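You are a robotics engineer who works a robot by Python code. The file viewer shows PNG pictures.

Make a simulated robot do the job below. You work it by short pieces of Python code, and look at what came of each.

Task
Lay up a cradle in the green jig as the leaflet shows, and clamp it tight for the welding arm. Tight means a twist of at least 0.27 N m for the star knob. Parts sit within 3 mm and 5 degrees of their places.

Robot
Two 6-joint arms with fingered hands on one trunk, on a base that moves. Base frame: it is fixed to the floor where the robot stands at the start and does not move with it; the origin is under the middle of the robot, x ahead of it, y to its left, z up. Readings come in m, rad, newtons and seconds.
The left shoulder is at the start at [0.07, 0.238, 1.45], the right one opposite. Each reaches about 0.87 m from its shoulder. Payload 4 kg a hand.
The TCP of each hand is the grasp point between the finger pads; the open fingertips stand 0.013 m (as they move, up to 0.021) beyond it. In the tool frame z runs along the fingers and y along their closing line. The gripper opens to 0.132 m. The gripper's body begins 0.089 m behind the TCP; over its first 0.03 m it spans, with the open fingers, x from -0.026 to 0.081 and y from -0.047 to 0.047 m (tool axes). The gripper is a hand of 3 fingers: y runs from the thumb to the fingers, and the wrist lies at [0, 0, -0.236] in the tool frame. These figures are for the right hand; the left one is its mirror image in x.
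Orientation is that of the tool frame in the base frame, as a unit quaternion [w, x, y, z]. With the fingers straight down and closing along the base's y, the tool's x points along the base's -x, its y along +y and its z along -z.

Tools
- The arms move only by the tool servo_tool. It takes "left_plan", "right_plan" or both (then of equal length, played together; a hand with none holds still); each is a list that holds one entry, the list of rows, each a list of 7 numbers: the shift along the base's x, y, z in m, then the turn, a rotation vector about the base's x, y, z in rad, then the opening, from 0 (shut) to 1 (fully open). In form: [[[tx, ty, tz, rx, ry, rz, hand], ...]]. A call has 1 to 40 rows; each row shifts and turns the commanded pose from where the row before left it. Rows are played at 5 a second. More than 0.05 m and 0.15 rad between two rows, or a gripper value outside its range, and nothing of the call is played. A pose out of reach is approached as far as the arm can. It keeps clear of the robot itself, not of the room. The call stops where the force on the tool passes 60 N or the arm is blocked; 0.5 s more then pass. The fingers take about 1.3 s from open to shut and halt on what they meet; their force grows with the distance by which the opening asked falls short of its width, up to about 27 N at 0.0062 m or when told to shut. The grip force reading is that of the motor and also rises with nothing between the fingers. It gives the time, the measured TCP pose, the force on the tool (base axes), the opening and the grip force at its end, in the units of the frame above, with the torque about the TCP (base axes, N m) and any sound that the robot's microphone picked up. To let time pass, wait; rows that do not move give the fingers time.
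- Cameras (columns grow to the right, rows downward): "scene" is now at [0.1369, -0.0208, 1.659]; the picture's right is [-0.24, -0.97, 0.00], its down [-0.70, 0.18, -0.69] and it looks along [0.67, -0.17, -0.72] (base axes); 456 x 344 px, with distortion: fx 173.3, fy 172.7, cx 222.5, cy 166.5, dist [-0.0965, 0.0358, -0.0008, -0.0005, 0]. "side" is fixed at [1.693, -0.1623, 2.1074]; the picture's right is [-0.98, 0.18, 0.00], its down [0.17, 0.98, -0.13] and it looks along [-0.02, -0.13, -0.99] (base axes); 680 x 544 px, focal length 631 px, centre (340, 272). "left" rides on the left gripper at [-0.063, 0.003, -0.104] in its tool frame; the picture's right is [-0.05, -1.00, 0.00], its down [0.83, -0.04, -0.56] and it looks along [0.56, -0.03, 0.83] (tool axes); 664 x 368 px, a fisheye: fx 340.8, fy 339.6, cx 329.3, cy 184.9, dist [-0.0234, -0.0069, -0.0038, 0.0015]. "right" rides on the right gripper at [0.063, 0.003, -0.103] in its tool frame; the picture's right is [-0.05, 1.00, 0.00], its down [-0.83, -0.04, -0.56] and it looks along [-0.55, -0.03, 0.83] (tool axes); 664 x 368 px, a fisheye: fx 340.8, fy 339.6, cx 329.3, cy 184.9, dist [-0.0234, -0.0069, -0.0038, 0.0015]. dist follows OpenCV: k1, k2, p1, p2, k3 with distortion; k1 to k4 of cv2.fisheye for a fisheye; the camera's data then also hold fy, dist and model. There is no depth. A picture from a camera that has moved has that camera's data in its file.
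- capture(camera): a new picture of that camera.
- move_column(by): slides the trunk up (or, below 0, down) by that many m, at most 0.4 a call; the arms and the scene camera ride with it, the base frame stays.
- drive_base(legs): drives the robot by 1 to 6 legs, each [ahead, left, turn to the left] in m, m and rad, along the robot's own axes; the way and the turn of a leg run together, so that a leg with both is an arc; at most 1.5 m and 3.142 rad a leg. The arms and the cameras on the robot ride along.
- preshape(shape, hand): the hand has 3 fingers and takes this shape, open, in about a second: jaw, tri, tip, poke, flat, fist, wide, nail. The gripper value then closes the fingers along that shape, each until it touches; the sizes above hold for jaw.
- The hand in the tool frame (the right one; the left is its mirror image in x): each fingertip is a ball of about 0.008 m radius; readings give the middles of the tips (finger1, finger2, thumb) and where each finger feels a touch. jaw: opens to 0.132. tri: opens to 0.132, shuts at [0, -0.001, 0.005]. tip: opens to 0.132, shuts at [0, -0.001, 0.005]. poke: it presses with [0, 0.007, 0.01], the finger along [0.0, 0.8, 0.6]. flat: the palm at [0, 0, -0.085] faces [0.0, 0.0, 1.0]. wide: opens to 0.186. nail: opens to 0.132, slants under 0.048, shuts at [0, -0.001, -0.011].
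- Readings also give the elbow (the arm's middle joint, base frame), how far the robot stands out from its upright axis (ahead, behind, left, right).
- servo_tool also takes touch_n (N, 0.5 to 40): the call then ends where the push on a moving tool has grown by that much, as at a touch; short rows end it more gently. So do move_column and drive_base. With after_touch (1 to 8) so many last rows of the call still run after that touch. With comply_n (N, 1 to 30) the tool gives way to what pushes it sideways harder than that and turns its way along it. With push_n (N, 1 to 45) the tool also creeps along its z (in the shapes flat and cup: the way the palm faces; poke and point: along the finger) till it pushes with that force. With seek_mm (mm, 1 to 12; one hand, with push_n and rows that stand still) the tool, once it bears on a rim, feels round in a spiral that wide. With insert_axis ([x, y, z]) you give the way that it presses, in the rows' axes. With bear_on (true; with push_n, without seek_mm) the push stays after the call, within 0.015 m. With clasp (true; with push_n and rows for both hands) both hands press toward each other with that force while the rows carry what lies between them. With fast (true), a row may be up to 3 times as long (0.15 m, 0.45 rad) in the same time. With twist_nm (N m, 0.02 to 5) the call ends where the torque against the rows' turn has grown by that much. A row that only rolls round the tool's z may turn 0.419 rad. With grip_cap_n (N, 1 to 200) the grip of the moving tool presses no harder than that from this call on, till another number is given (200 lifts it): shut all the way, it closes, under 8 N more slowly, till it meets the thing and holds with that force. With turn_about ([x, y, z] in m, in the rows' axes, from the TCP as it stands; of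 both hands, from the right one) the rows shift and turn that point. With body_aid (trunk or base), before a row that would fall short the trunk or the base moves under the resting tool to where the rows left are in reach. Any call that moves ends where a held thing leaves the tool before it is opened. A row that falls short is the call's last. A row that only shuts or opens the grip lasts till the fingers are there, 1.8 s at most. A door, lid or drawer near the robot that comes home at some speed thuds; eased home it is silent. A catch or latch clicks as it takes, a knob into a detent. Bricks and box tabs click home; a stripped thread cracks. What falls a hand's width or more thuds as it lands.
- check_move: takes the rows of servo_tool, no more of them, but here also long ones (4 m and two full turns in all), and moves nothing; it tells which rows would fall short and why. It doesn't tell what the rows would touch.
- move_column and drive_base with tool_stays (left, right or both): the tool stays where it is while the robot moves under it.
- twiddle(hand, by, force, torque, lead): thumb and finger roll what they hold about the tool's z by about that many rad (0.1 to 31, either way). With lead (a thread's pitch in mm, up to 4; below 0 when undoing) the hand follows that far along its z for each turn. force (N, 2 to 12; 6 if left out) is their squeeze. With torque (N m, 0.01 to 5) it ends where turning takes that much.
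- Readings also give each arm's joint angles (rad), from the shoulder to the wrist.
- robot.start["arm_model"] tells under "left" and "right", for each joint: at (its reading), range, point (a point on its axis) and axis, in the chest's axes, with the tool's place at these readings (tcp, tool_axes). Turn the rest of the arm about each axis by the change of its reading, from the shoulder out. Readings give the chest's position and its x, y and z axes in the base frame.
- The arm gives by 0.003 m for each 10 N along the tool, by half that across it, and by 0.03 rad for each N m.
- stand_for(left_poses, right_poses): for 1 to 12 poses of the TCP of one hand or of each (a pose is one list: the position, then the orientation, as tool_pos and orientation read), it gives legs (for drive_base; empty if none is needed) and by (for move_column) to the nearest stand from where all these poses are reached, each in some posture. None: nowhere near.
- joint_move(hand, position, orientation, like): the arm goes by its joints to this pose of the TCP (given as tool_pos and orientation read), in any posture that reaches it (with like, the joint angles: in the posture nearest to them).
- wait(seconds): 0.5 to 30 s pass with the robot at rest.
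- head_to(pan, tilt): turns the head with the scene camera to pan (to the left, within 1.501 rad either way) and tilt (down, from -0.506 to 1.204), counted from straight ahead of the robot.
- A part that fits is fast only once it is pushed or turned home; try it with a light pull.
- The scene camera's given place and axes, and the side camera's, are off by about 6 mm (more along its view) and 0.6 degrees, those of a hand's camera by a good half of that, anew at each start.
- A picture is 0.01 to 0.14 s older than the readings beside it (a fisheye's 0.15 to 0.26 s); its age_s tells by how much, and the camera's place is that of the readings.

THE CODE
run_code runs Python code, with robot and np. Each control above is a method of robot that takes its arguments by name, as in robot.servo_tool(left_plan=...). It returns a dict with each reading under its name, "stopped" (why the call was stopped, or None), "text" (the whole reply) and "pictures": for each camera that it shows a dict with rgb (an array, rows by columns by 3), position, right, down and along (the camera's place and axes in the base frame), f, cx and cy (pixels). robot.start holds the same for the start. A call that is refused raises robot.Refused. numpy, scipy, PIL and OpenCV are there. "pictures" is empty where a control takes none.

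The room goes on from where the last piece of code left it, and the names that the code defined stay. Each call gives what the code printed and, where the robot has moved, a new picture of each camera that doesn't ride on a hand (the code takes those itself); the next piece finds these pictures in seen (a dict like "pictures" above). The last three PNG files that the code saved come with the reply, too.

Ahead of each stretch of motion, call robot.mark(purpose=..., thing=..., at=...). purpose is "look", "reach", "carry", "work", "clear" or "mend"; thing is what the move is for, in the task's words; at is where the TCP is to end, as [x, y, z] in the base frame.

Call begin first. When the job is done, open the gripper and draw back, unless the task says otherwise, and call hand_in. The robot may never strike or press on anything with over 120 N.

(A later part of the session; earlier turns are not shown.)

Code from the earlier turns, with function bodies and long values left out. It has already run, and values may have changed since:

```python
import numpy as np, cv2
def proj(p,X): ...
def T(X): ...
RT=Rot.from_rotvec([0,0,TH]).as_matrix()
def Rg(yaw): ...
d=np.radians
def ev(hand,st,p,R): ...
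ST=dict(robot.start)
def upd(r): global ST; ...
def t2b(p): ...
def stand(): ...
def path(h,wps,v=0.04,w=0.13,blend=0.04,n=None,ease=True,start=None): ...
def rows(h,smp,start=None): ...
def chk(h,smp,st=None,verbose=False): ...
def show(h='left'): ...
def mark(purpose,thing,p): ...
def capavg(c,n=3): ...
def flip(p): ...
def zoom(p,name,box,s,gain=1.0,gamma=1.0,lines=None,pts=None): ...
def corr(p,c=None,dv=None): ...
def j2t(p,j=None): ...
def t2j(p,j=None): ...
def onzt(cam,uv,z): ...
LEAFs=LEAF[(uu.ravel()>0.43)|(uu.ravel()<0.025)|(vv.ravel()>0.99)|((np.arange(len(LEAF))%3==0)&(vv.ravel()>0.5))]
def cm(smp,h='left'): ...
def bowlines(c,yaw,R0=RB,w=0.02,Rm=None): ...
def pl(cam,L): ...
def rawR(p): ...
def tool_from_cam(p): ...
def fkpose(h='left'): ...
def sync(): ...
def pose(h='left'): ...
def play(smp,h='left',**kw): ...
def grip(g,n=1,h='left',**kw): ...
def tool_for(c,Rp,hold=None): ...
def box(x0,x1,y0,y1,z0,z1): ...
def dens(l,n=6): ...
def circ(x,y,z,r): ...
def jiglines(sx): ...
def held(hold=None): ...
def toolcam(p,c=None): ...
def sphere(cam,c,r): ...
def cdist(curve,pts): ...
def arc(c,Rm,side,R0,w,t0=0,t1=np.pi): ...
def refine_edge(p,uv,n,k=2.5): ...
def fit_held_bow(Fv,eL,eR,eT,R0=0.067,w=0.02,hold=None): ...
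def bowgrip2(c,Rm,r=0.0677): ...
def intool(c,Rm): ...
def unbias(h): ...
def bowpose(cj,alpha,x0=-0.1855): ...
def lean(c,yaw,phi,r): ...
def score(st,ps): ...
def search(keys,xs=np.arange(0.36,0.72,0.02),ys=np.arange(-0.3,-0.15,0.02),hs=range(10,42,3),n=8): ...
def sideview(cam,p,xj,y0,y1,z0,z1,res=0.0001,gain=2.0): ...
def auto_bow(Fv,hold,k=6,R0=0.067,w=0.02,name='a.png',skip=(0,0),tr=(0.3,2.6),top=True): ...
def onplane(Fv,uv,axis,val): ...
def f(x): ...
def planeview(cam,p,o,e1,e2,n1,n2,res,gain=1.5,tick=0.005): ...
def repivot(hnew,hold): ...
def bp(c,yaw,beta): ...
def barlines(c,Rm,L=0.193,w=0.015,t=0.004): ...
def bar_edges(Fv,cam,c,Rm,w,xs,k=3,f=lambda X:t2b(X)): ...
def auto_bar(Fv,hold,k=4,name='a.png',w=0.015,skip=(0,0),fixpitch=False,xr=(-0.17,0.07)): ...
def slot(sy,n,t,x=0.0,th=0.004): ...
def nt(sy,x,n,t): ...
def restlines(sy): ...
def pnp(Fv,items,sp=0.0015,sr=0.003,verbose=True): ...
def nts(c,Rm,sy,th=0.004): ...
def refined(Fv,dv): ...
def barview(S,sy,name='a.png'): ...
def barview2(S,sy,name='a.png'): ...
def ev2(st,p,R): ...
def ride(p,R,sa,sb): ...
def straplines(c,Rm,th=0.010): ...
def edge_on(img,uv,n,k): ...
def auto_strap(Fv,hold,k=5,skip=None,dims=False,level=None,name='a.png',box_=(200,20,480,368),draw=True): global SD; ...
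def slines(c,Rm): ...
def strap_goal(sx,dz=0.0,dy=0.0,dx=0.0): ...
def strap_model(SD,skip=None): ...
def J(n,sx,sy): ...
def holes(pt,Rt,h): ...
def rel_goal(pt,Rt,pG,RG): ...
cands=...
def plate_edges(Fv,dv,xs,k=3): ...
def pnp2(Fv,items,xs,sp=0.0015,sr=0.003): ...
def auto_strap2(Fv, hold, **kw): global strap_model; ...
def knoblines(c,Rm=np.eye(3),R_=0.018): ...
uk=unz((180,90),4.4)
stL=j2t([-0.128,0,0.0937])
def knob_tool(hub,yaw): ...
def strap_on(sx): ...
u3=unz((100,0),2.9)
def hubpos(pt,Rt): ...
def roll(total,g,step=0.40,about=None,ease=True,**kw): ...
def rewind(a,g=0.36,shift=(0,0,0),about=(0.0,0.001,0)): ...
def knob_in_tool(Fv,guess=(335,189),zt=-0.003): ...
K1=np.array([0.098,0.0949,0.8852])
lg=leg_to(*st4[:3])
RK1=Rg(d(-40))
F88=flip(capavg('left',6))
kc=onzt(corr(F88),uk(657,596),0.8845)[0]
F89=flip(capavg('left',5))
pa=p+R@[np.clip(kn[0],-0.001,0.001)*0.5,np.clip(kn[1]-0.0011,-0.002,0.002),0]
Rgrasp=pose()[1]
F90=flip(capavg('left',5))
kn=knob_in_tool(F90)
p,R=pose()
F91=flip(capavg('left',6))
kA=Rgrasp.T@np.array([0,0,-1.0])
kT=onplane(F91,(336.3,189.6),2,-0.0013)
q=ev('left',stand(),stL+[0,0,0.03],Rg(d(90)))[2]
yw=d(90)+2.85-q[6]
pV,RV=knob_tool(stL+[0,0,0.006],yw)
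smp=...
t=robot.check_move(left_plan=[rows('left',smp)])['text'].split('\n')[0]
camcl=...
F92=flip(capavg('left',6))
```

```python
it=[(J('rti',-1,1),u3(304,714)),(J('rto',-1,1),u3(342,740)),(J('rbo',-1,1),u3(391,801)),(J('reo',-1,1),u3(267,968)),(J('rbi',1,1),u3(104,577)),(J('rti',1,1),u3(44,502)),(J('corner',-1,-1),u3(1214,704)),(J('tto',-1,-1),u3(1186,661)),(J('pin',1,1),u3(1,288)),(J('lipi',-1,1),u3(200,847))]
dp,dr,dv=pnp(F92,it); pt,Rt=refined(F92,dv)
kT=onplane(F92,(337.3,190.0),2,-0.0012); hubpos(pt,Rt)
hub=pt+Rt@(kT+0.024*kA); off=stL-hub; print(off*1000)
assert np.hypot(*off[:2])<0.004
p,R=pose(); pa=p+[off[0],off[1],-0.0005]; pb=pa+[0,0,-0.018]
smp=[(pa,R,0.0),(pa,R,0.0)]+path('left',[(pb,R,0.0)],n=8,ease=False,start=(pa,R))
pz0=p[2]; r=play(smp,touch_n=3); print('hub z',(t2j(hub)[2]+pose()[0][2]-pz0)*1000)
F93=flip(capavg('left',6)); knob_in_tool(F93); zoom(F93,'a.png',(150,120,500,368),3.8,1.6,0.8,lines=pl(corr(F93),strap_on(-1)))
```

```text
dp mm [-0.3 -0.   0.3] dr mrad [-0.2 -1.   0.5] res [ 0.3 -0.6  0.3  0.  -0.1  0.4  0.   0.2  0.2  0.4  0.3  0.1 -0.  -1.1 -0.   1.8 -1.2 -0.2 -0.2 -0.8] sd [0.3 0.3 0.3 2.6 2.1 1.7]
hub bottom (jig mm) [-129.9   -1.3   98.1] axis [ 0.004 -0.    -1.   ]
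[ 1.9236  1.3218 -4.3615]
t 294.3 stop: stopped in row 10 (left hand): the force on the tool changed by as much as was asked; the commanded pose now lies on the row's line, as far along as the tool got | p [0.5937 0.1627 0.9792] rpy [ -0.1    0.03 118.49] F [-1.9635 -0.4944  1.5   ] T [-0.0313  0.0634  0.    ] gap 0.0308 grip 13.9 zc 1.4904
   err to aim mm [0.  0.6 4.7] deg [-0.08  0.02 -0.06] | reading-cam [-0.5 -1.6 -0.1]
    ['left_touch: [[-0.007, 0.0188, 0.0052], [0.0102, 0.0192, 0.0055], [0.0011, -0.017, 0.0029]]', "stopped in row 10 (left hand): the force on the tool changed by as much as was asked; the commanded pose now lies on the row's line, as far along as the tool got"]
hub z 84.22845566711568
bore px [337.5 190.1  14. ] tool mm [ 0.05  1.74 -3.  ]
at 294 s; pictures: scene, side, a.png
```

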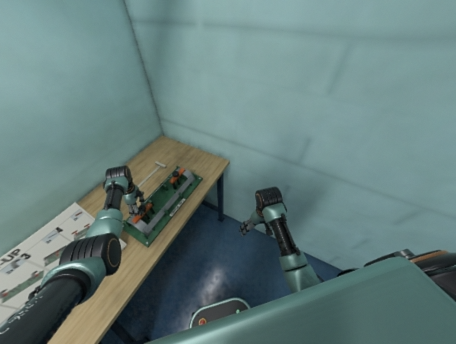

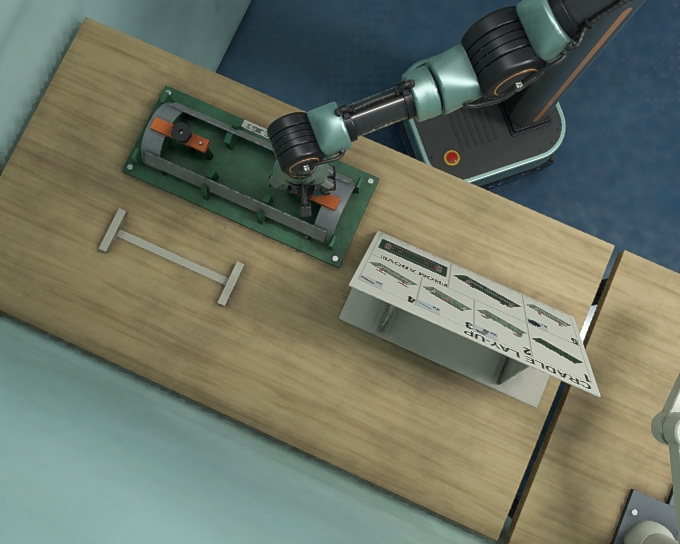

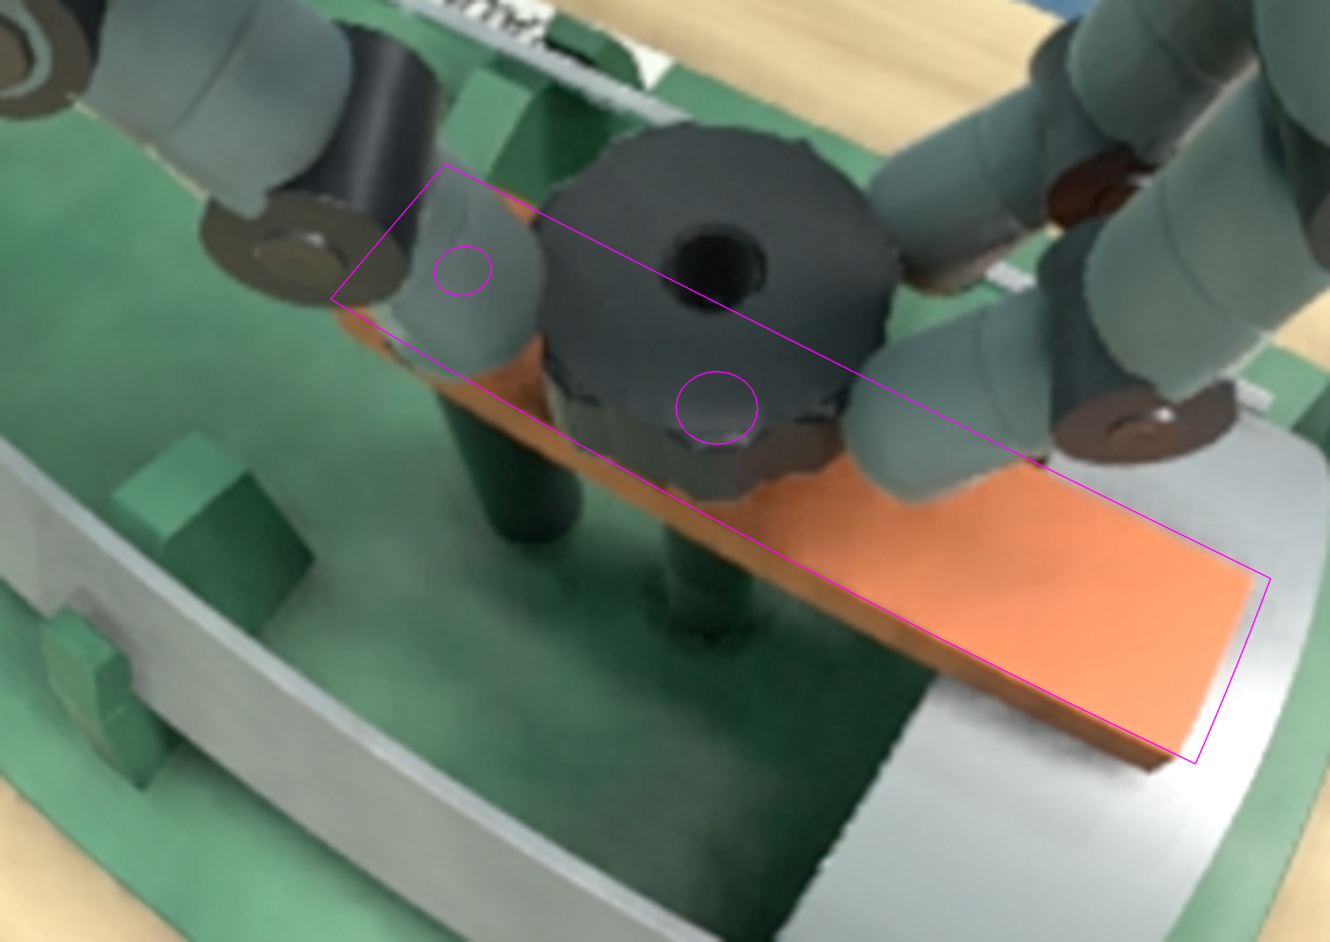

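```python
mark('work','second star knob',stL+[0,0,0.004])
r=roll(-5.7,0.0,about=np.array([0.0012,0.0014,0]),push_n=3,twist_nm=0.15)
F94=flip(capavg('left',5)); knob_in_tool(F94); zoom(F94,'a.png',(150,120,500,368),3.8,1.6,0.8)
def stroke(a,step,dz=0.0,shift=(0,0)):
    r=rewind(2.86-ST['left_joint angles'][6],shift=(shift[0],shift[1],dz))
    Fv=flip(capavg('left',4)); kn=knob_in_tool(Fv)
    p,R=pose(); pa=p+R@[np.clip(kn[0],-0.001,0.001)*0.4,np.clip(kn[1]-0.0012,-0.002,0.002)*0.7,0]
    r=play([(pa,R,0.3),(pa,R,0.24),(pa,R,0.0)],grip_cap_n=8)
    Fa=flip(capavg('left',5)); knob_in_tool(Fa)
    r=roll(-a,0.0,step=step,about=np.array([0.0,0.001,0]),push_n=2,twist_nm=0.12)
    Fb=flip(capavg('left',5)); knob_in_tool(Fb)
    return Fa,Fb
if ST['stopped'] is None:
    F=RT.T@np.array(ST['left_force'])
    Fa,Fb=stroke(5.7,0.40,dz=-0.001,shift=np.clip(F[:2]*0.00015,-0.0007,0.0007))
    zoom(Fa,'b.png',(150,120,500,368),3.8,1.6,0.8); zoom(Fb,'c.png',(150,120,500,368),3.8,1.6,0.8)
```

```text
t 298.8 stop: None | p [0.5924 0.1622 0.9784] rpy [  0.18  -0.02 151.7 ] F [-3.6575 -0.3201  2.    ] T [-0.0143  0.0387  0.02  ] gap 0.0305 grip 13.9 zc 1.4898
   q6 2.85 -> -2.85  dz read -1.3 cam z 0.9784 ['left_touch: [[-0.0079, 0.0176, 0.0043], [0.0097, 0.0196, 0.0053], [0.0012, -0.0169, 0.0041]]']
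bore px [337.  189.9  13.8] tool mm [ 0.12  1.56 -3.  ]
t 302.7 stop: None | p [0.5937 0.1622 0.9764] rpy [  0.01  -0.16 119.38] F [-0.7388 -0.8685  0.2   ] T [-0.0083 -0.0056  0.    ] gap 0.048 grip 0.0 zc 1.4897
   q6 2.868
bore px [339.1 191.7  13.2] tool mm [-0.56  2.3  -3.  ]
t 304.7 stop: None | p [0.593  0.1619 0.9769] rpy [ -0.11  -0.   119.16] F [1.7723 0.2426 0.2   ] T [ 0.0391 -0.0217  0.02  ] gap 0.0338 grip 8.0 zc 1.4897
   err to aim mm [ 0.1 -0.1  0.5] deg [-0.08 -0.18 -0.22] | reading-cam [-1.1 -1.4  0.2]
    ['left_touch: [[-0.0079, 0.0181, 0.0036], [0.0095, 0.0179, 0.0045], [0.002, -0.0177, 0.003]]']
bore px [335.2 188.5  12.9] tool mm [ 0.67  0.93 -3.  ]
t 309.2 stop: None | p [0.5931 0.1614 0.9741] rpy [ -0.09   0.15 152.41] F [ 2.6711 -0.7177  1.8   ] T [-0.0387 -0.0143  0.05  ] gap 0.0335 grip 8.0 zc 1.489
   q6 2.86 -> -2.84  dz read -2.7 cam z 0.9741 ['left_touch: [[-0.0069, 0.0181, 0.0031], [0.0092, 0.0174, 0.005], [-0.0005, -0.0171, 0.0026]]']
bore px [337.4 190.7  13.2] tool mm [-0.18  1.72 -3.  ]
at 309 s; pictures: scene, side, a.png, b.png, c.png
```

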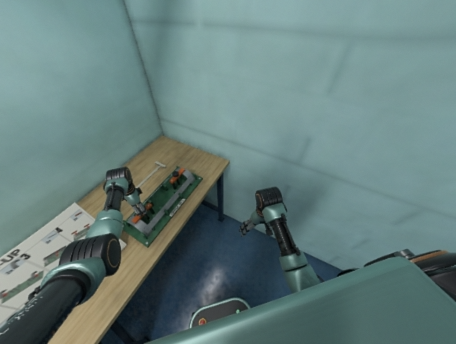

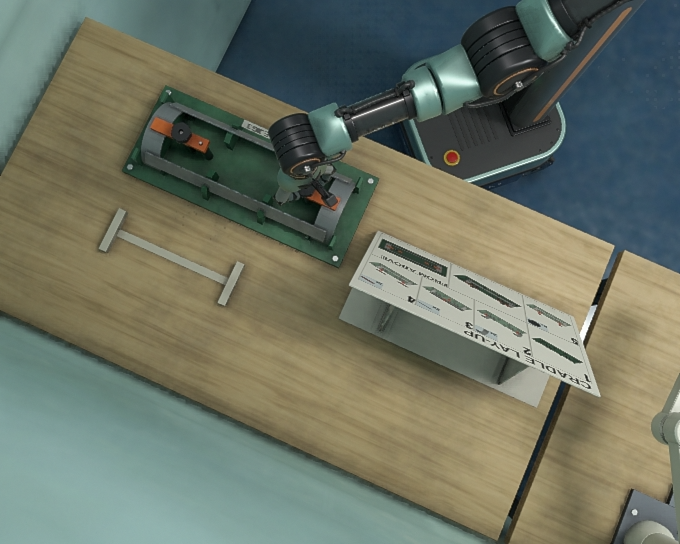

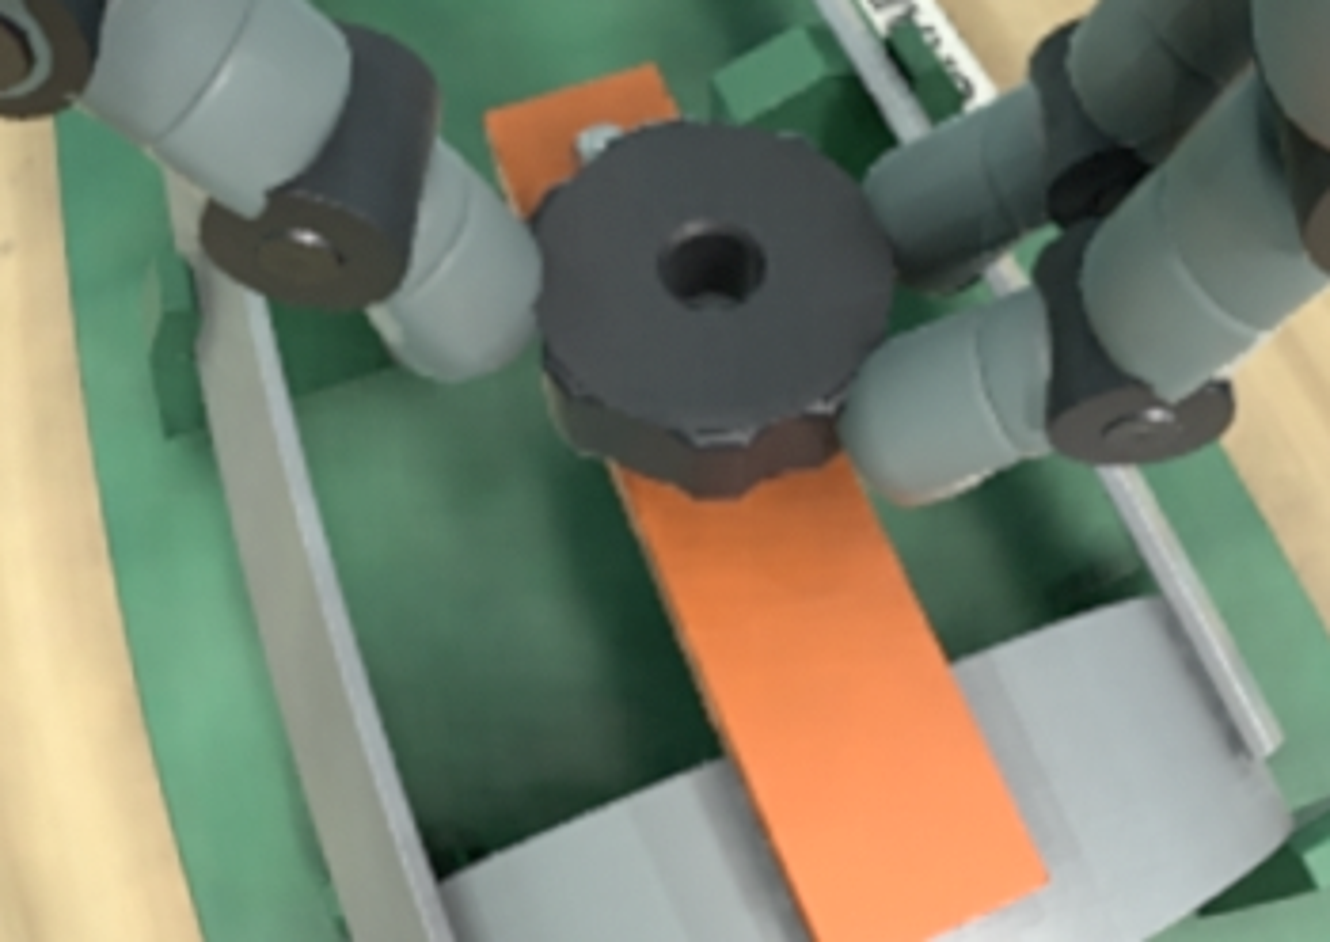

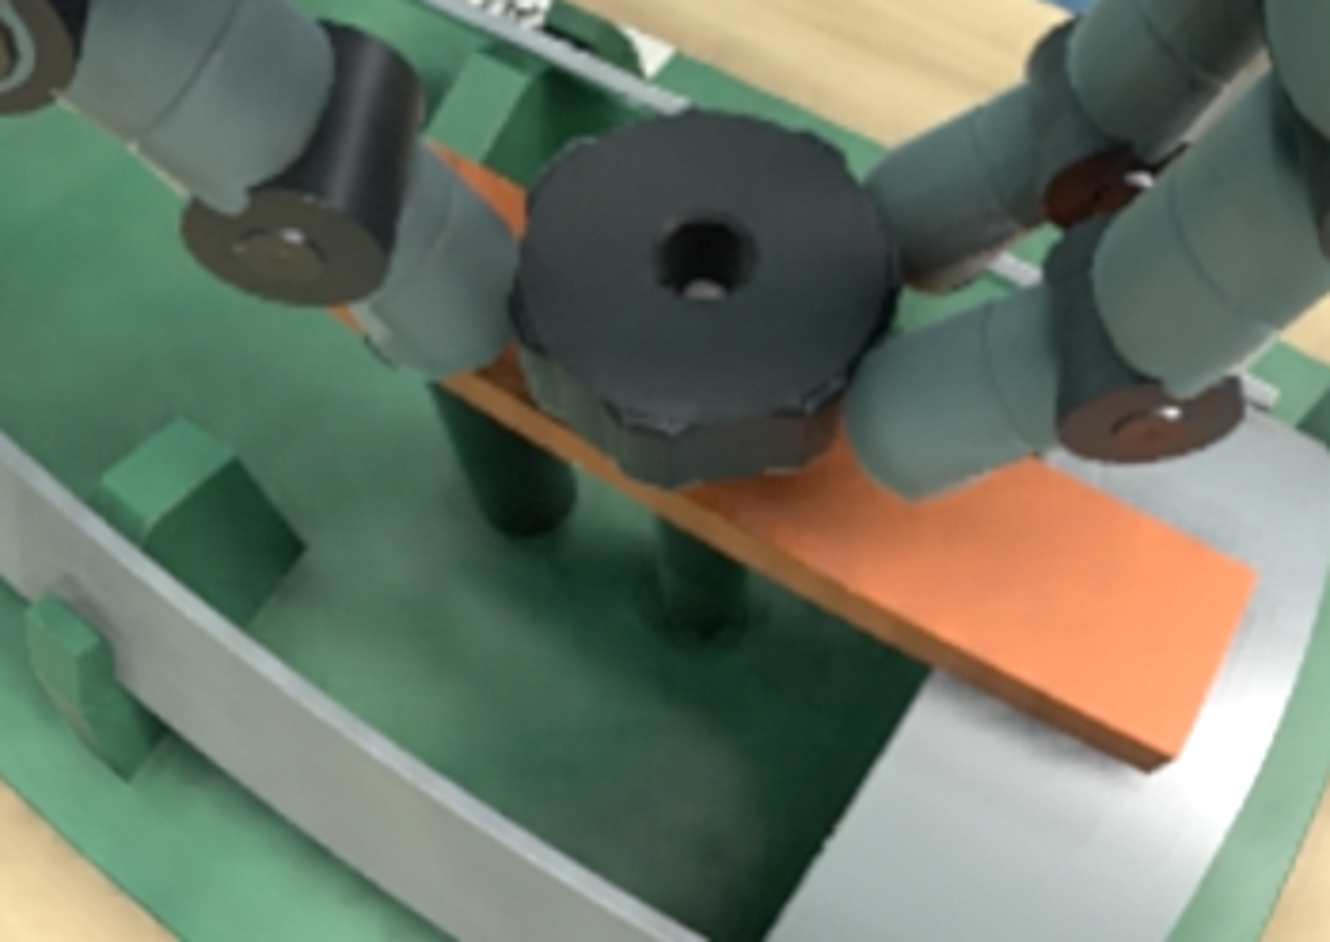

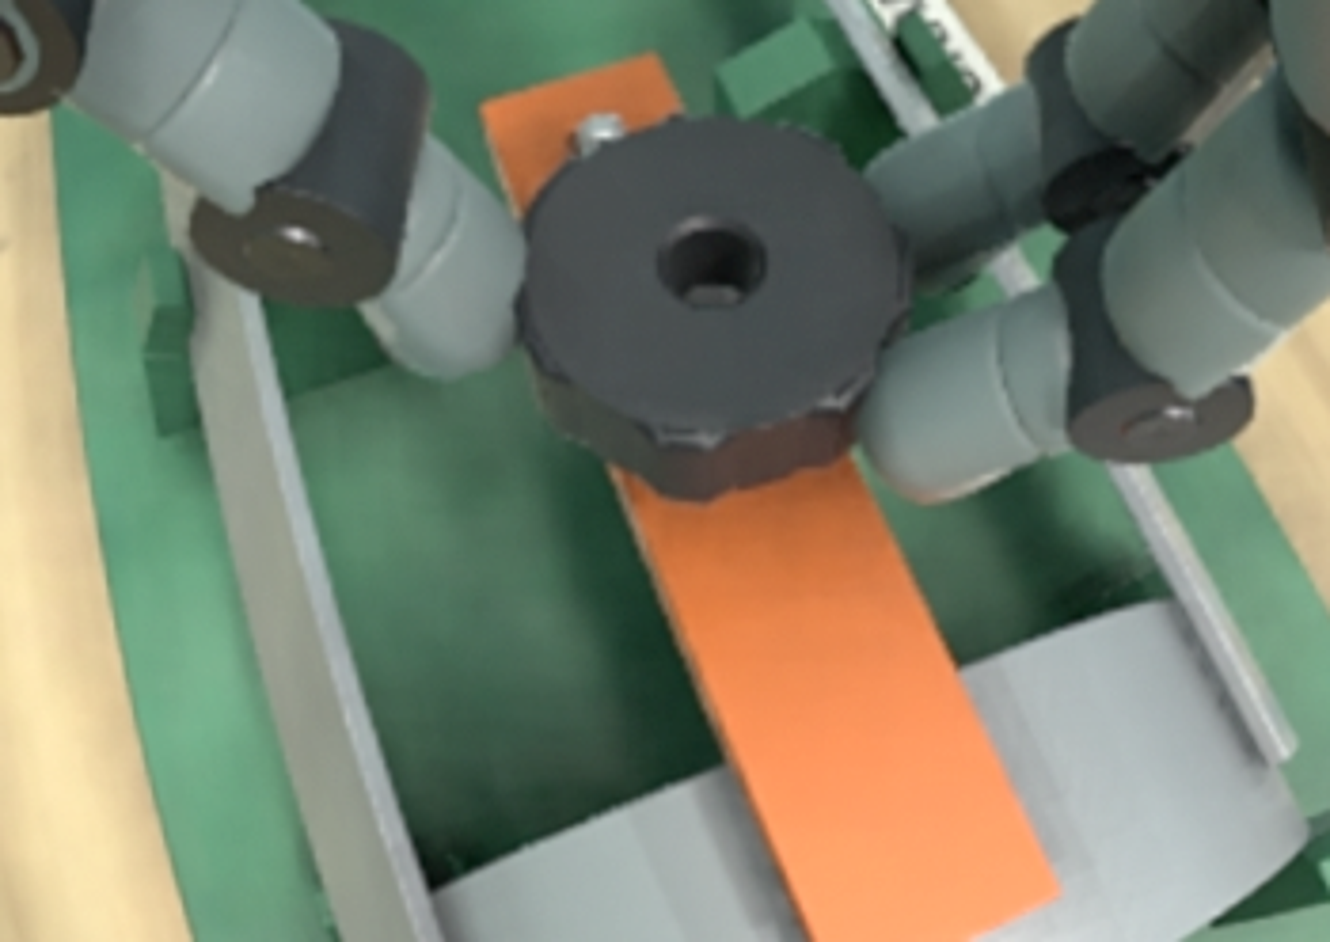

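```python
import inspect
Fa,Fb=stroke(5.7,0.40,dz=0.0005)
print(ST['stopped'], ST['left_ft_torque'])
from PIL import Image
im=np.hstack([Fa['rgb'][110:290,230:440],Fb['rgb'][110:290,230:440]])
Image.fromarray(im).resize((im.shape[1]*3,im.shape[0]*3),Image.LANCZOS).save('s3.png')
```

```text
t 313.9 stop: None | p [0.5905 0.1627 0.974 ] rpy [  0.18   0.13 119.48] F [ 0.0564 -0.0826 -0.8   ] T [0.0361 0.0004 0.01  ] gap 0.0471 grip 0.0 zc 1.4892
   q6 2.864
bore px [330.8 185.7  13.1] tool mm [ 1.8  -0.67 -3.  ]
t 315.2 stop: None | p [0.5928 0.1626 0.9768] rpy [  0.08   0.15 119.16] F [0.4389 0.4212 0.7   ] T [ 0.0634  0.0313 -0.02  ] gap 0.0325 grip 6.2 zc 1.4892
   err to aim mm [ 1.  -0.3  2.7] deg [ 0.03 -0.1  -0.32] | reading-cam [-0.9  0.1 -3.3]
    ['left_touch: [[-0.0076, 0.0161, 0.0047], [0.0083, 0.0187, 0.0049], [0.0011, -0.0171, 0.0044]]']
bore px [337.4 185.6  13. ] tool mm [ 1.95  1.62 -3.  ]
t 319.7 stop: None | p [0.5919 0.1635 0.9734] rpy [  0.28  -0.06 152.64] F [ 0.0952 -1.0252  1.7   ] T [-0.0586  0.0326  0.04  ] gap 0.031 grip 5.6 zc 1.4892
   q6 2.86 -> -2.84  dz read -1.2 cam z 0.9734 ['left_touch: [[-0.0078, 0.0168, 0.0049], [0.0093, 0.019, 0.0049], [-0.0004, -0.0161, 0.0036]]']
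bore px [337.7 187.5  13.2] tool mm [ 1.16  1.76 -3.  ]
None [-0.03, 0.06, 0.04]
at 320 s; pictures: scene, side, s3.png
```

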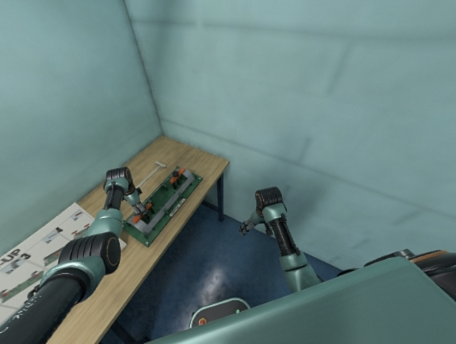

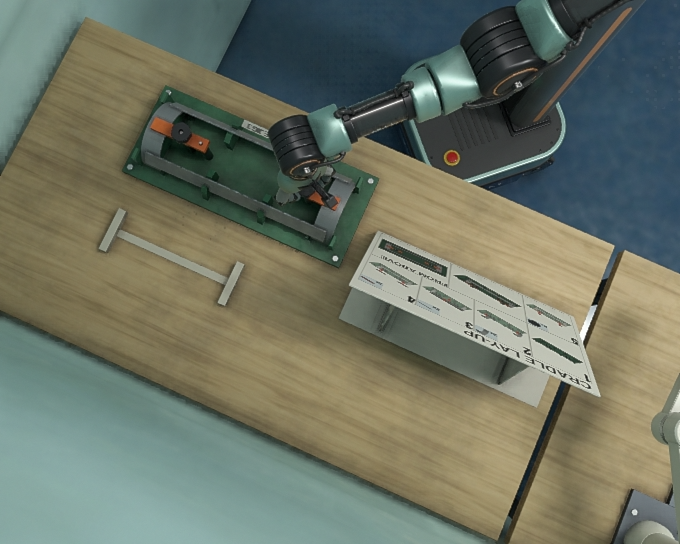

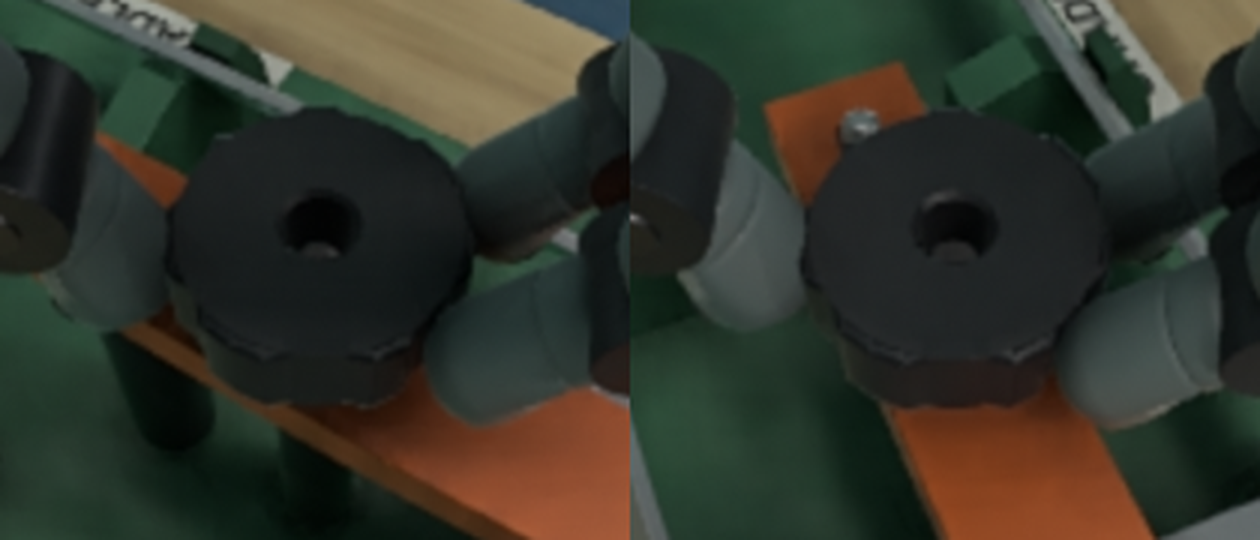

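```python
Fa,Fb=stroke(5.7,0.27,dz=0.0)
print(ST['stopped'], ST['left_ft_torque'])
im=np.hstack([Fa['rgb'][110:290,230:440],Fb['rgb'][110:290,230:440]])
Image.fromarray(im).resize((im.shape[1]*3,im.shape[0]*3),Image.LANCZOS).save('s4.png')
```

```text
t 324.3 stop: None | p [0.5919 0.1636 0.9728] rpy [ -0.2    0.19 119.28] F [0.3302 0.2257 0.3   ] T [-0.003   0.0222  0.    ] gap 0.0471 grip 0.1 zc 1.4892
   q6 2.864
bore px [336.3 183.3  13. ] tool mm [ 2.89  1.2  -3.  ]
t 326.7 stop: None | p [0.5926 0.1639 0.9728] rpy [ -0.24   0.31 119.2 ] F [-0.4347 -0.7817  1.8   ] T [-0.0139  0.0026 -0.04  ] gap 0.0314 grip 6.2 zc 1.4893
   err to aim mm [ 0.6  0.7 -0.1] deg [-0.09 -0.1  -0.08] | reading-cam [ 0.8 -1.7  0.3]
    ['left_touch: [[-0.0079, 0.0163, 0.0051], [0.009, 0.0196, 0.0052], [-0.0003, -0.0175, 0.0045]]']
bore px [337.3 185.6  14.1] tool mm [ 1.94  1.59 -3.  ]
t 331.7 stop: None | p [0.5923 0.1639 0.9701] rpy [ -0.07  -0.13 152.45] F [-1.582  -2.2929  0.8   ] T [-0.0751  0.0213  0.04  ] gap 0.031 grip 7.5 zc 1.4896
   q6 2.86 -> -2.84  dz read -2.0 cam z 0.9701 ['left_touch: [[-0.0086, 0.017, 0.0043], [0.0081, 0.0214, 0.0054], [-0.0005, -0.0161, 0.0042]]']
bore px [339.2 186.6  13.5] tool mm [ 1.53  2.26 -3.  ]
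None [-0.05, 0.06, 0.04]
at 332 s; pictures: scene, side, s4.png
```

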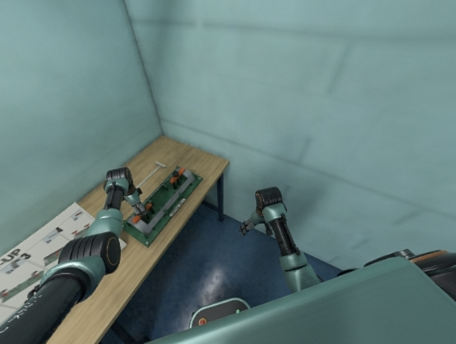

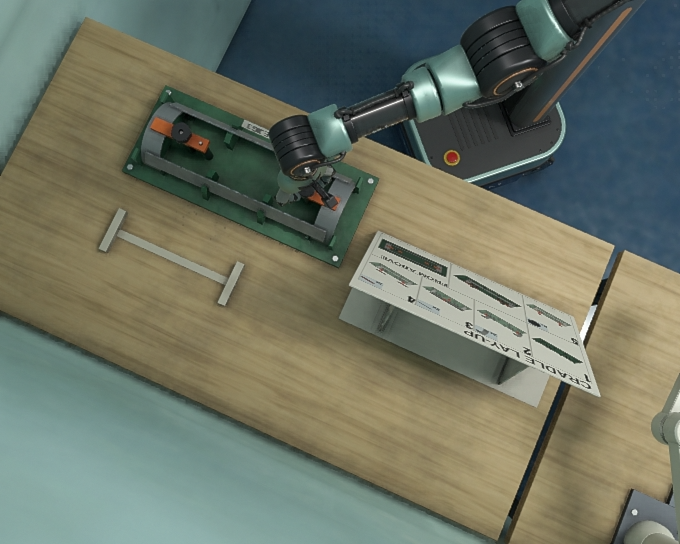

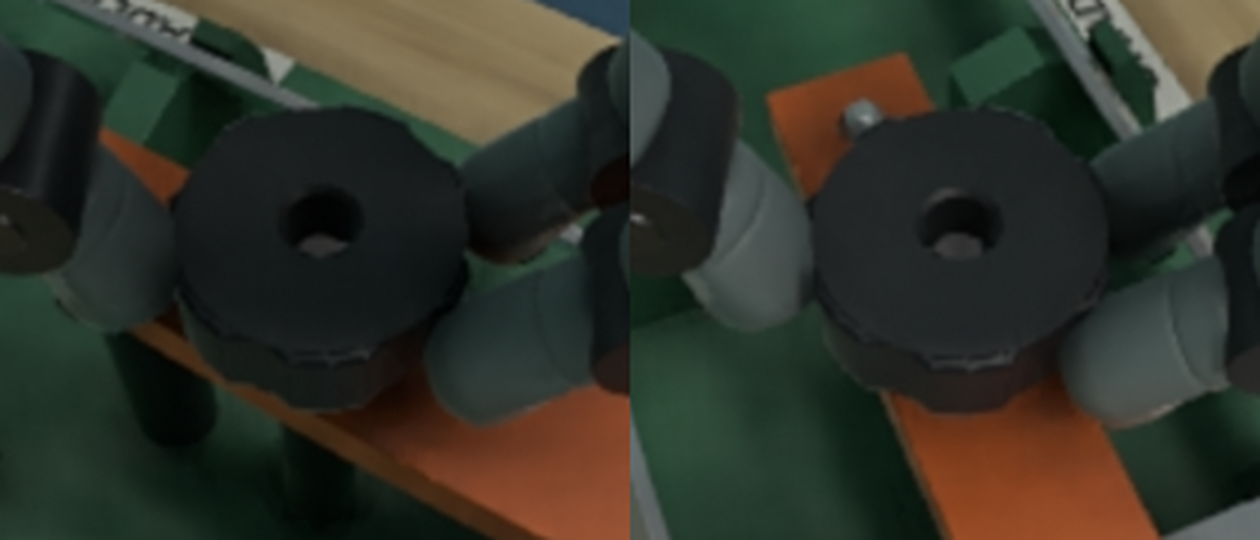

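```python
Fa,Fb=stroke(5.7,0.22,dz=0.0003)
print(ST['stopped'], ST['left_ft_torque'], ST['left_joint angles'])
im=np.hstack([Fa['rgb'][110:290,230:440],Fb['rgb'][110:290,230:440]])
Image.fromarray(im).resize((im.shape[1]*3,im.shape[0]*3),Image.LANCZOS).save('s5.png')
```

```text
t 336.2 stop: None | p [0.595  0.1643 0.9732] rpy [ -0.08   0.14 119.51] F [-0.8558 -0.3428 -0.9   ] T [0.   0.   0.03] gap 0.0475 grip 0.0 zc 1.4888
   q6 2.866
bore px [339.1 185.   13.5] tool mm [ 2.2   2.21 -3.  ]
t 338.3 stop: None | p [0.5924 0.1624 0.9726] rpy [ -0.01   0.09 119.31] F [0.1567 0.8339 0.7   ] T [-0.0365  0.0356 -0.01  ] gap 0.0308 grip 8.0 zc 1.4888
   err to aim mm [-2.2 -1.2 -0.6] deg [ 0.02  0.09 -0.2 ] | reading-cam [-0.4 -1.2  0.7]
    ['left_touch: [[-0.0089, 0.0152, 0.0046], [0.0093, 0.0193, 0.0045], [0.0011, -0.0171, 0.0041]]']
bore px [336.2 188.3  13.6] tool mm [ 0.81  1.25 -3.  ]
t 342.3 stop: stopped in row 17 (left hand): the torque grew by the amount asked; the commanded pose is now the measured one | p [0.5932 0.1573 0.972 ] rpy [ -0.38  -0.31 -76.38] F [ 1.806  -2.6417  1.5   ] T [-0.0361 -0.0004  0.01  ] gap 0.031 grip 8.0 zc 1.4888
   q6 2.86 -> -0.55  dz read -1.3 cam z 0.9720 ['left_touch: [[-0.0091, 0.0161, 0.0053], [0.0092, 0.0189, 0.005], [0.0012, -0.0176, 0.0043]]', 'stopped in row 17 (left hand): the torque grew by the amount asked; the commanded pose is now the measured one']
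bore px [334.9 186.3  14.2] tool mm [ 1.6   0.77 -3.  ]
stopped in row 17 (left hand): the torque grew by the amount asked; the commanded pose is now the measured one [-0.03, 0.02, 0.01] [0.744, 0.035, 0.0, 0.717, 0.028, -1.468, -0.548]
at 342 s; pictures: scene, side, s5.png
```

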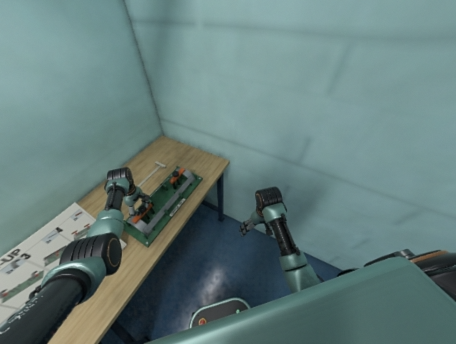

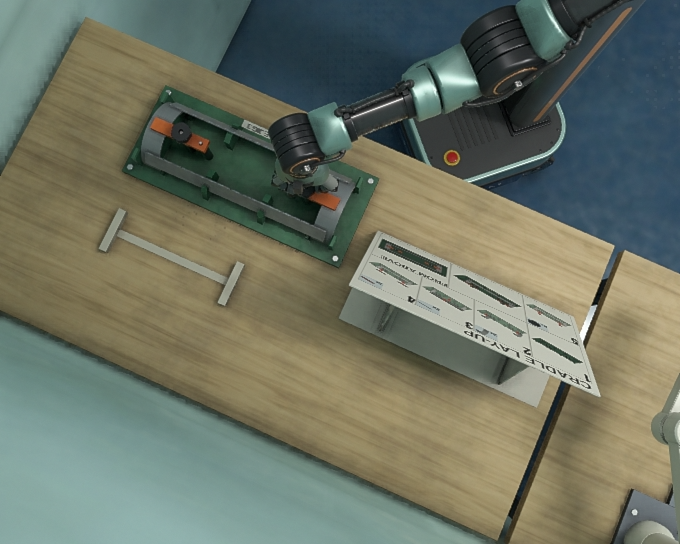

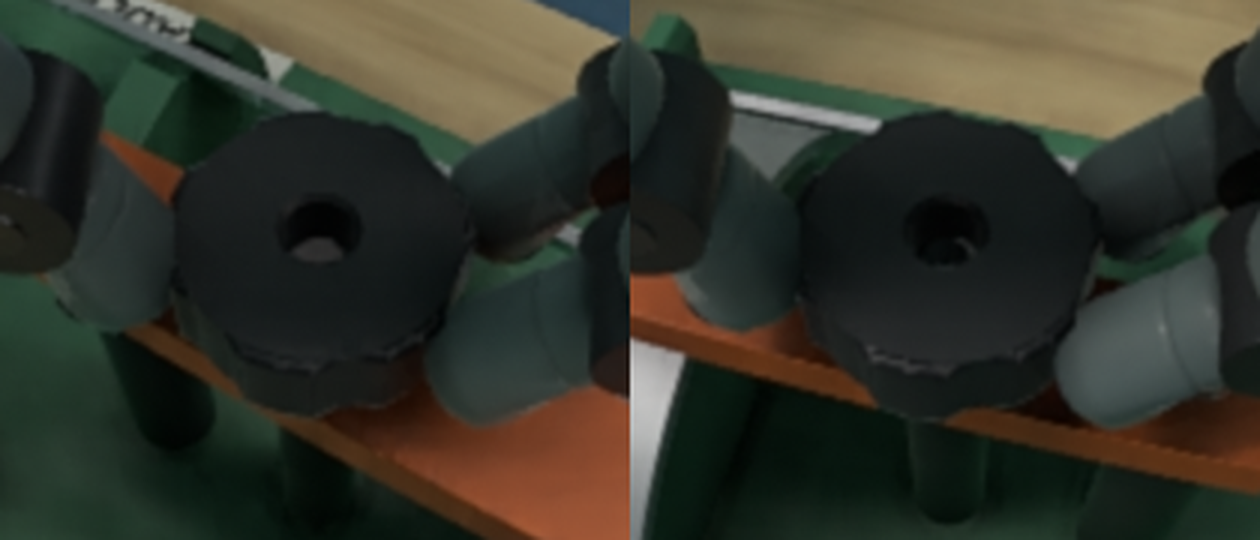

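```python
grip(0.0,n=1,grip_cap_n=22)
r=roll(-0.48,0.0,step=0.04,about=np.array([0,0.001,0]),ease=False,twist_nm=0.40)
print(ST['stopped'],ST['left_ft_torque'])
T=[]
for i in range(6):
    T.append(robot.capture(camera='left').get('left_ft_torque'))
print(T)
Fc=flip(capavg('left',5))
im=np.hstack([Fb['rgb'][110:290,230:440],Fc['rgb'][110:290,230:440]])
Image.fromarray(im).resize((im.shape[1]*3,im.shape[0]*3),Image.LANCZOS).save('s6.png')
```

```text
t 343.0 stop: None | p [0.5919 0.1577 0.9718] rpy [ -0.36  -0.3  -76.41] F [-0.8828 -2.784   0.6   ] T [-0.0104 -0.0556  0.03  ] gap 0.0319 grip 21.4 zc 1.4903
   tips [[-0.0119, 0.0218, 0.0047], [0.0124, 0.024, 0.0043], [0.0002, -0.0225, 0.0026]]
    ['left_touch: [[-0.0103, 0.0177, 0.0046], [0.0093, 0.0197, 0.0061], [0.0, -0.017, 0.0027]]']
t 346.2 stop: None | p [0.5914 0.1577 0.9711] rpy [  -0.1    -0.39 -103.19] F [-1.9644 -2.7966  2.    ] T [ 0.023  -0.0691  0.27  ] gap 0.0312 grip 22.1 zc 1.4903
   q6 -0.55 -> -1.02  dz read -0.9 cam z 0.9711 ['left_touch: [[-0.0077, 0.0179, 0.005], [0.0099, 0.0187, 0.0053], [0.0012, -0.0168, 0.003]]']
None [-0.02, -0.07, 0.27]
[None, None, None, None, None, None]
at 346 s; pictures: scene, side, s6.png
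```

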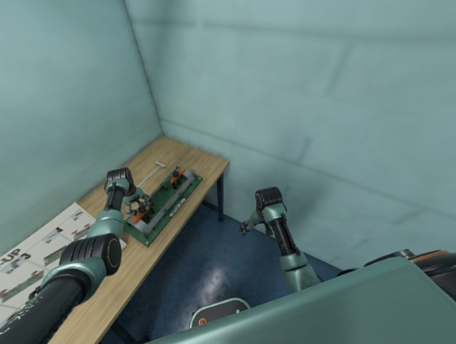

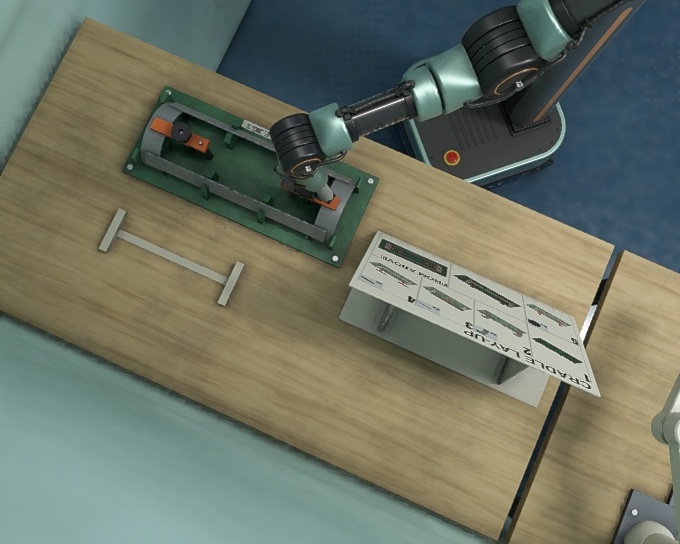

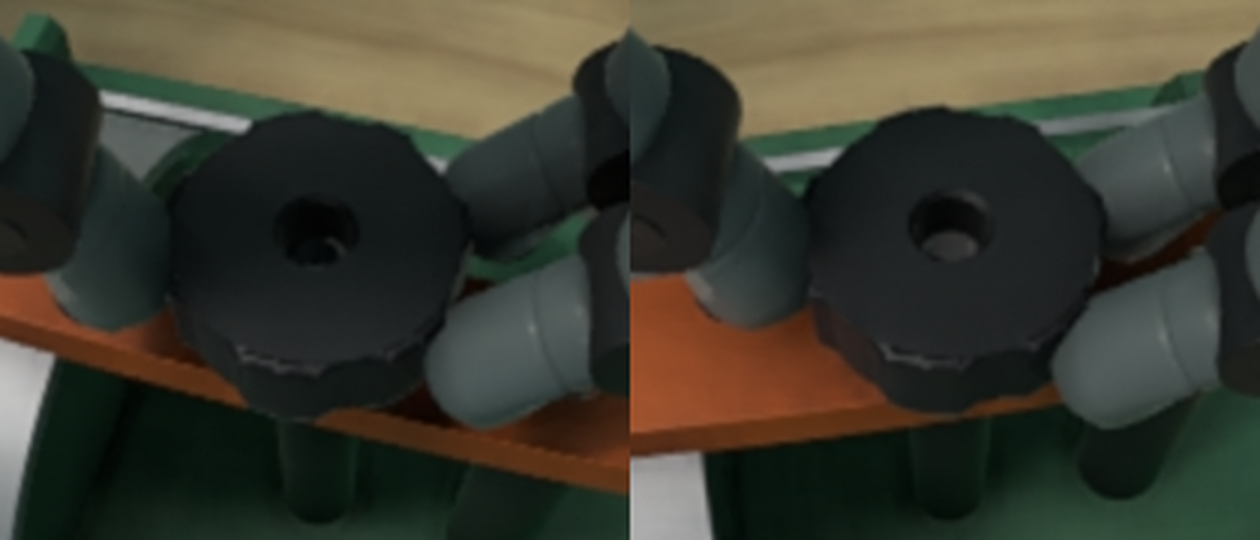

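```python
r=roll(-0.24,0.0,step=0.04,about=np.array([0,0.001,0]),ease=False,twist_nm=0.20)
print(ST['stopped'],ST['left_ft_torque'])
r=upd(robot.wait(seconds=0.5)); print(ST['left_ft_torque'],ST['left_force'],ST['left_touch'])
print([l for l in r['text'].split('\n') if 'mean' in l or 'sound' in l])
Fd=flip(capavg('left',5))
im=np.hstack([Fc['rgb'][110:290,230:440],Fd['rgb'][110:290,230:440]])
Image.fromarray(im).resize((im.shape[1]*3,im.shape[0]*3),Image.LANCZOS).save('s7.png')
```

```text
t 347.7 stop: None | p [0.5905 0.1589 0.9717] rpy [  -0.09   -0.46 -116.82] F [-3.0241 -2.3097  4.5   ] T [ 0.0252 -0.0191  0.35  ] gap 0.0309 grip 22.0 zc 1.4887
   q6 -1.02 -> -1.26  dz read 0.8 cam z 0.9717 ['left_touch: [[-0.0073, 0.0182, 0.005], [0.0106, 0.0188, 0.0036], [0.0004, -0.0169, 0.0026]]']
None [0.01, -0.03, 0.35]
[0.0, 0.0, 0.3] [-4.3, -1.2, 4.4] [[-0.0088, 0.0176, 0.0053], [0.0097, 0.0194, 0.0046], [0.0005, -0.0169, 0.0038]]
['left_mean force: [-3.89, -0.78, 3.36]', 'right_mean force: [0.22, 0.02, -0.03]']
at 348 s; pictures: scene, side, s7.png
```

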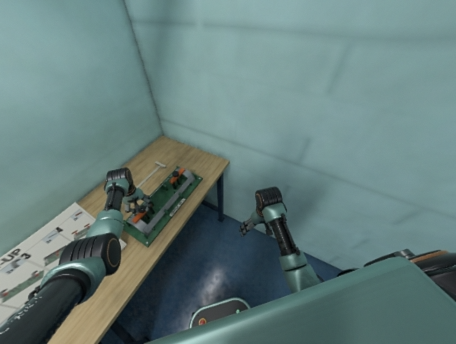

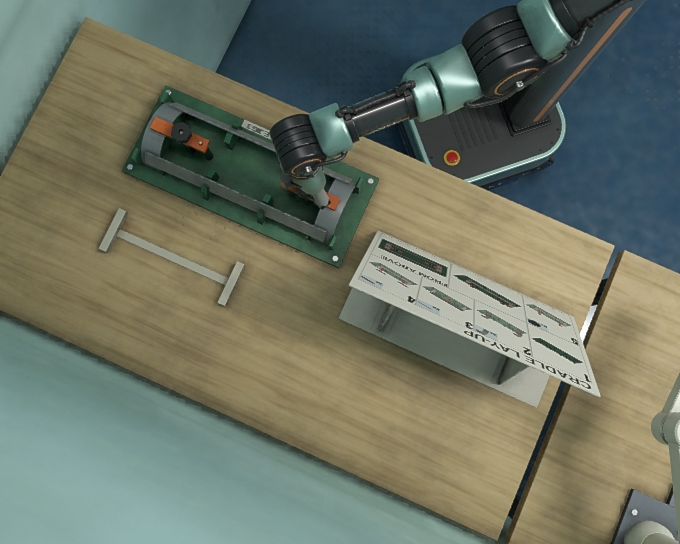

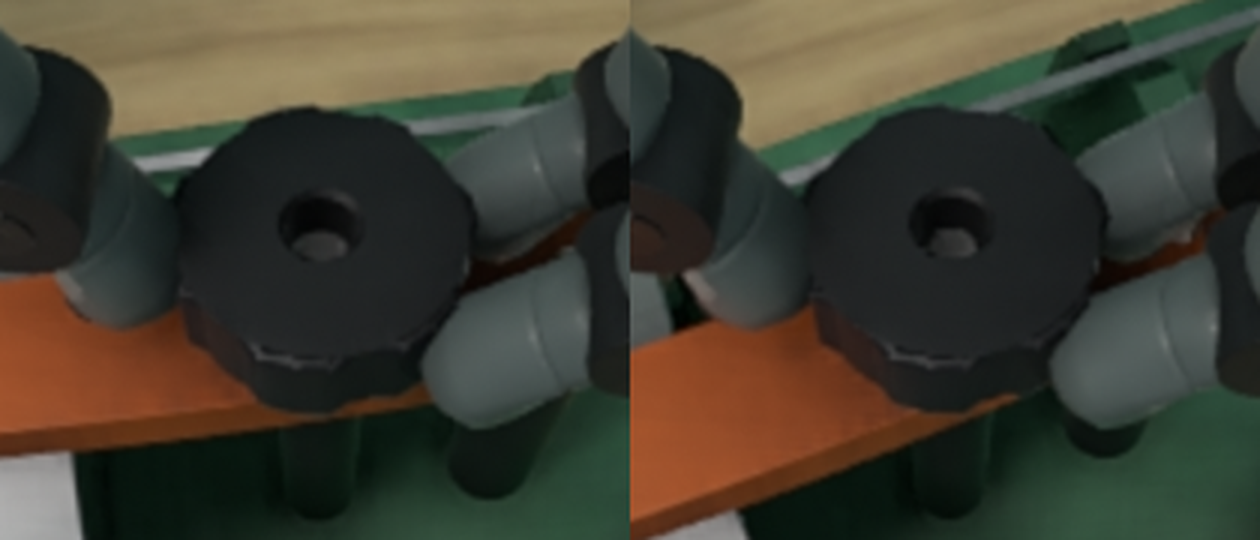

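```python
r=roll(-0.12,0.0,step=0.04,about=np.array([0,0.001,0]),ease=False,twist_nm=0.15)
print(ST['stopped'],ST['left_ft_torque'])
r=upd(robot.wait(seconds=0.5)); print(ST['left_ft_torque'],ST['left_force'],ST['left_touch'])
print([l for l in r['text'].split('\n') if 'mean' in l or 'sound' in l])
Fe=flip(capavg('left',5))
im=np.hstack([Fd['rgb'][110:290,230:440],Fe['rgb'][110:290,230:440]])
Image.fromarray(im).resize((im.shape[1]*3,im.shape[0]*3),Image.LANCZOS).save('s8.png')
```

```text
t 349.1 stop: None | p [0.5912 0.1584 0.9709] rpy [  -0.07   -0.48 -123.8 ] F [-2.5372 -1.25    1.7   ] T [ 0.0061 -0.0443  0.34  ] gap 0.0308 grip 22.1 zc 1.4891
   q6 -1.26 -> -1.38  dz read 0.1 cam z 0.9709 ['left_touch: [[-0.0074, 0.0186, 0.0053], [0.0104, 0.0187, 0.0052], [0.0008, -0.0168, 0.0028]]']
None [-0.02, -0.04, 0.34]
[-0.03, 0.01, 0.31] [-2.5, -0.2, 1.6] [[-0.0073, 0.0175, 0.0043], [0.0101, 0.0187, 0.005], [0.0009, -0.0175, 0.0031]]
['left_mean force: [-2.66, -0.05, 1.55]', 'right_mean force: [-0.26, -0.02, 0.01]']
at 350 s; pictures: scene, side, s8.png
```

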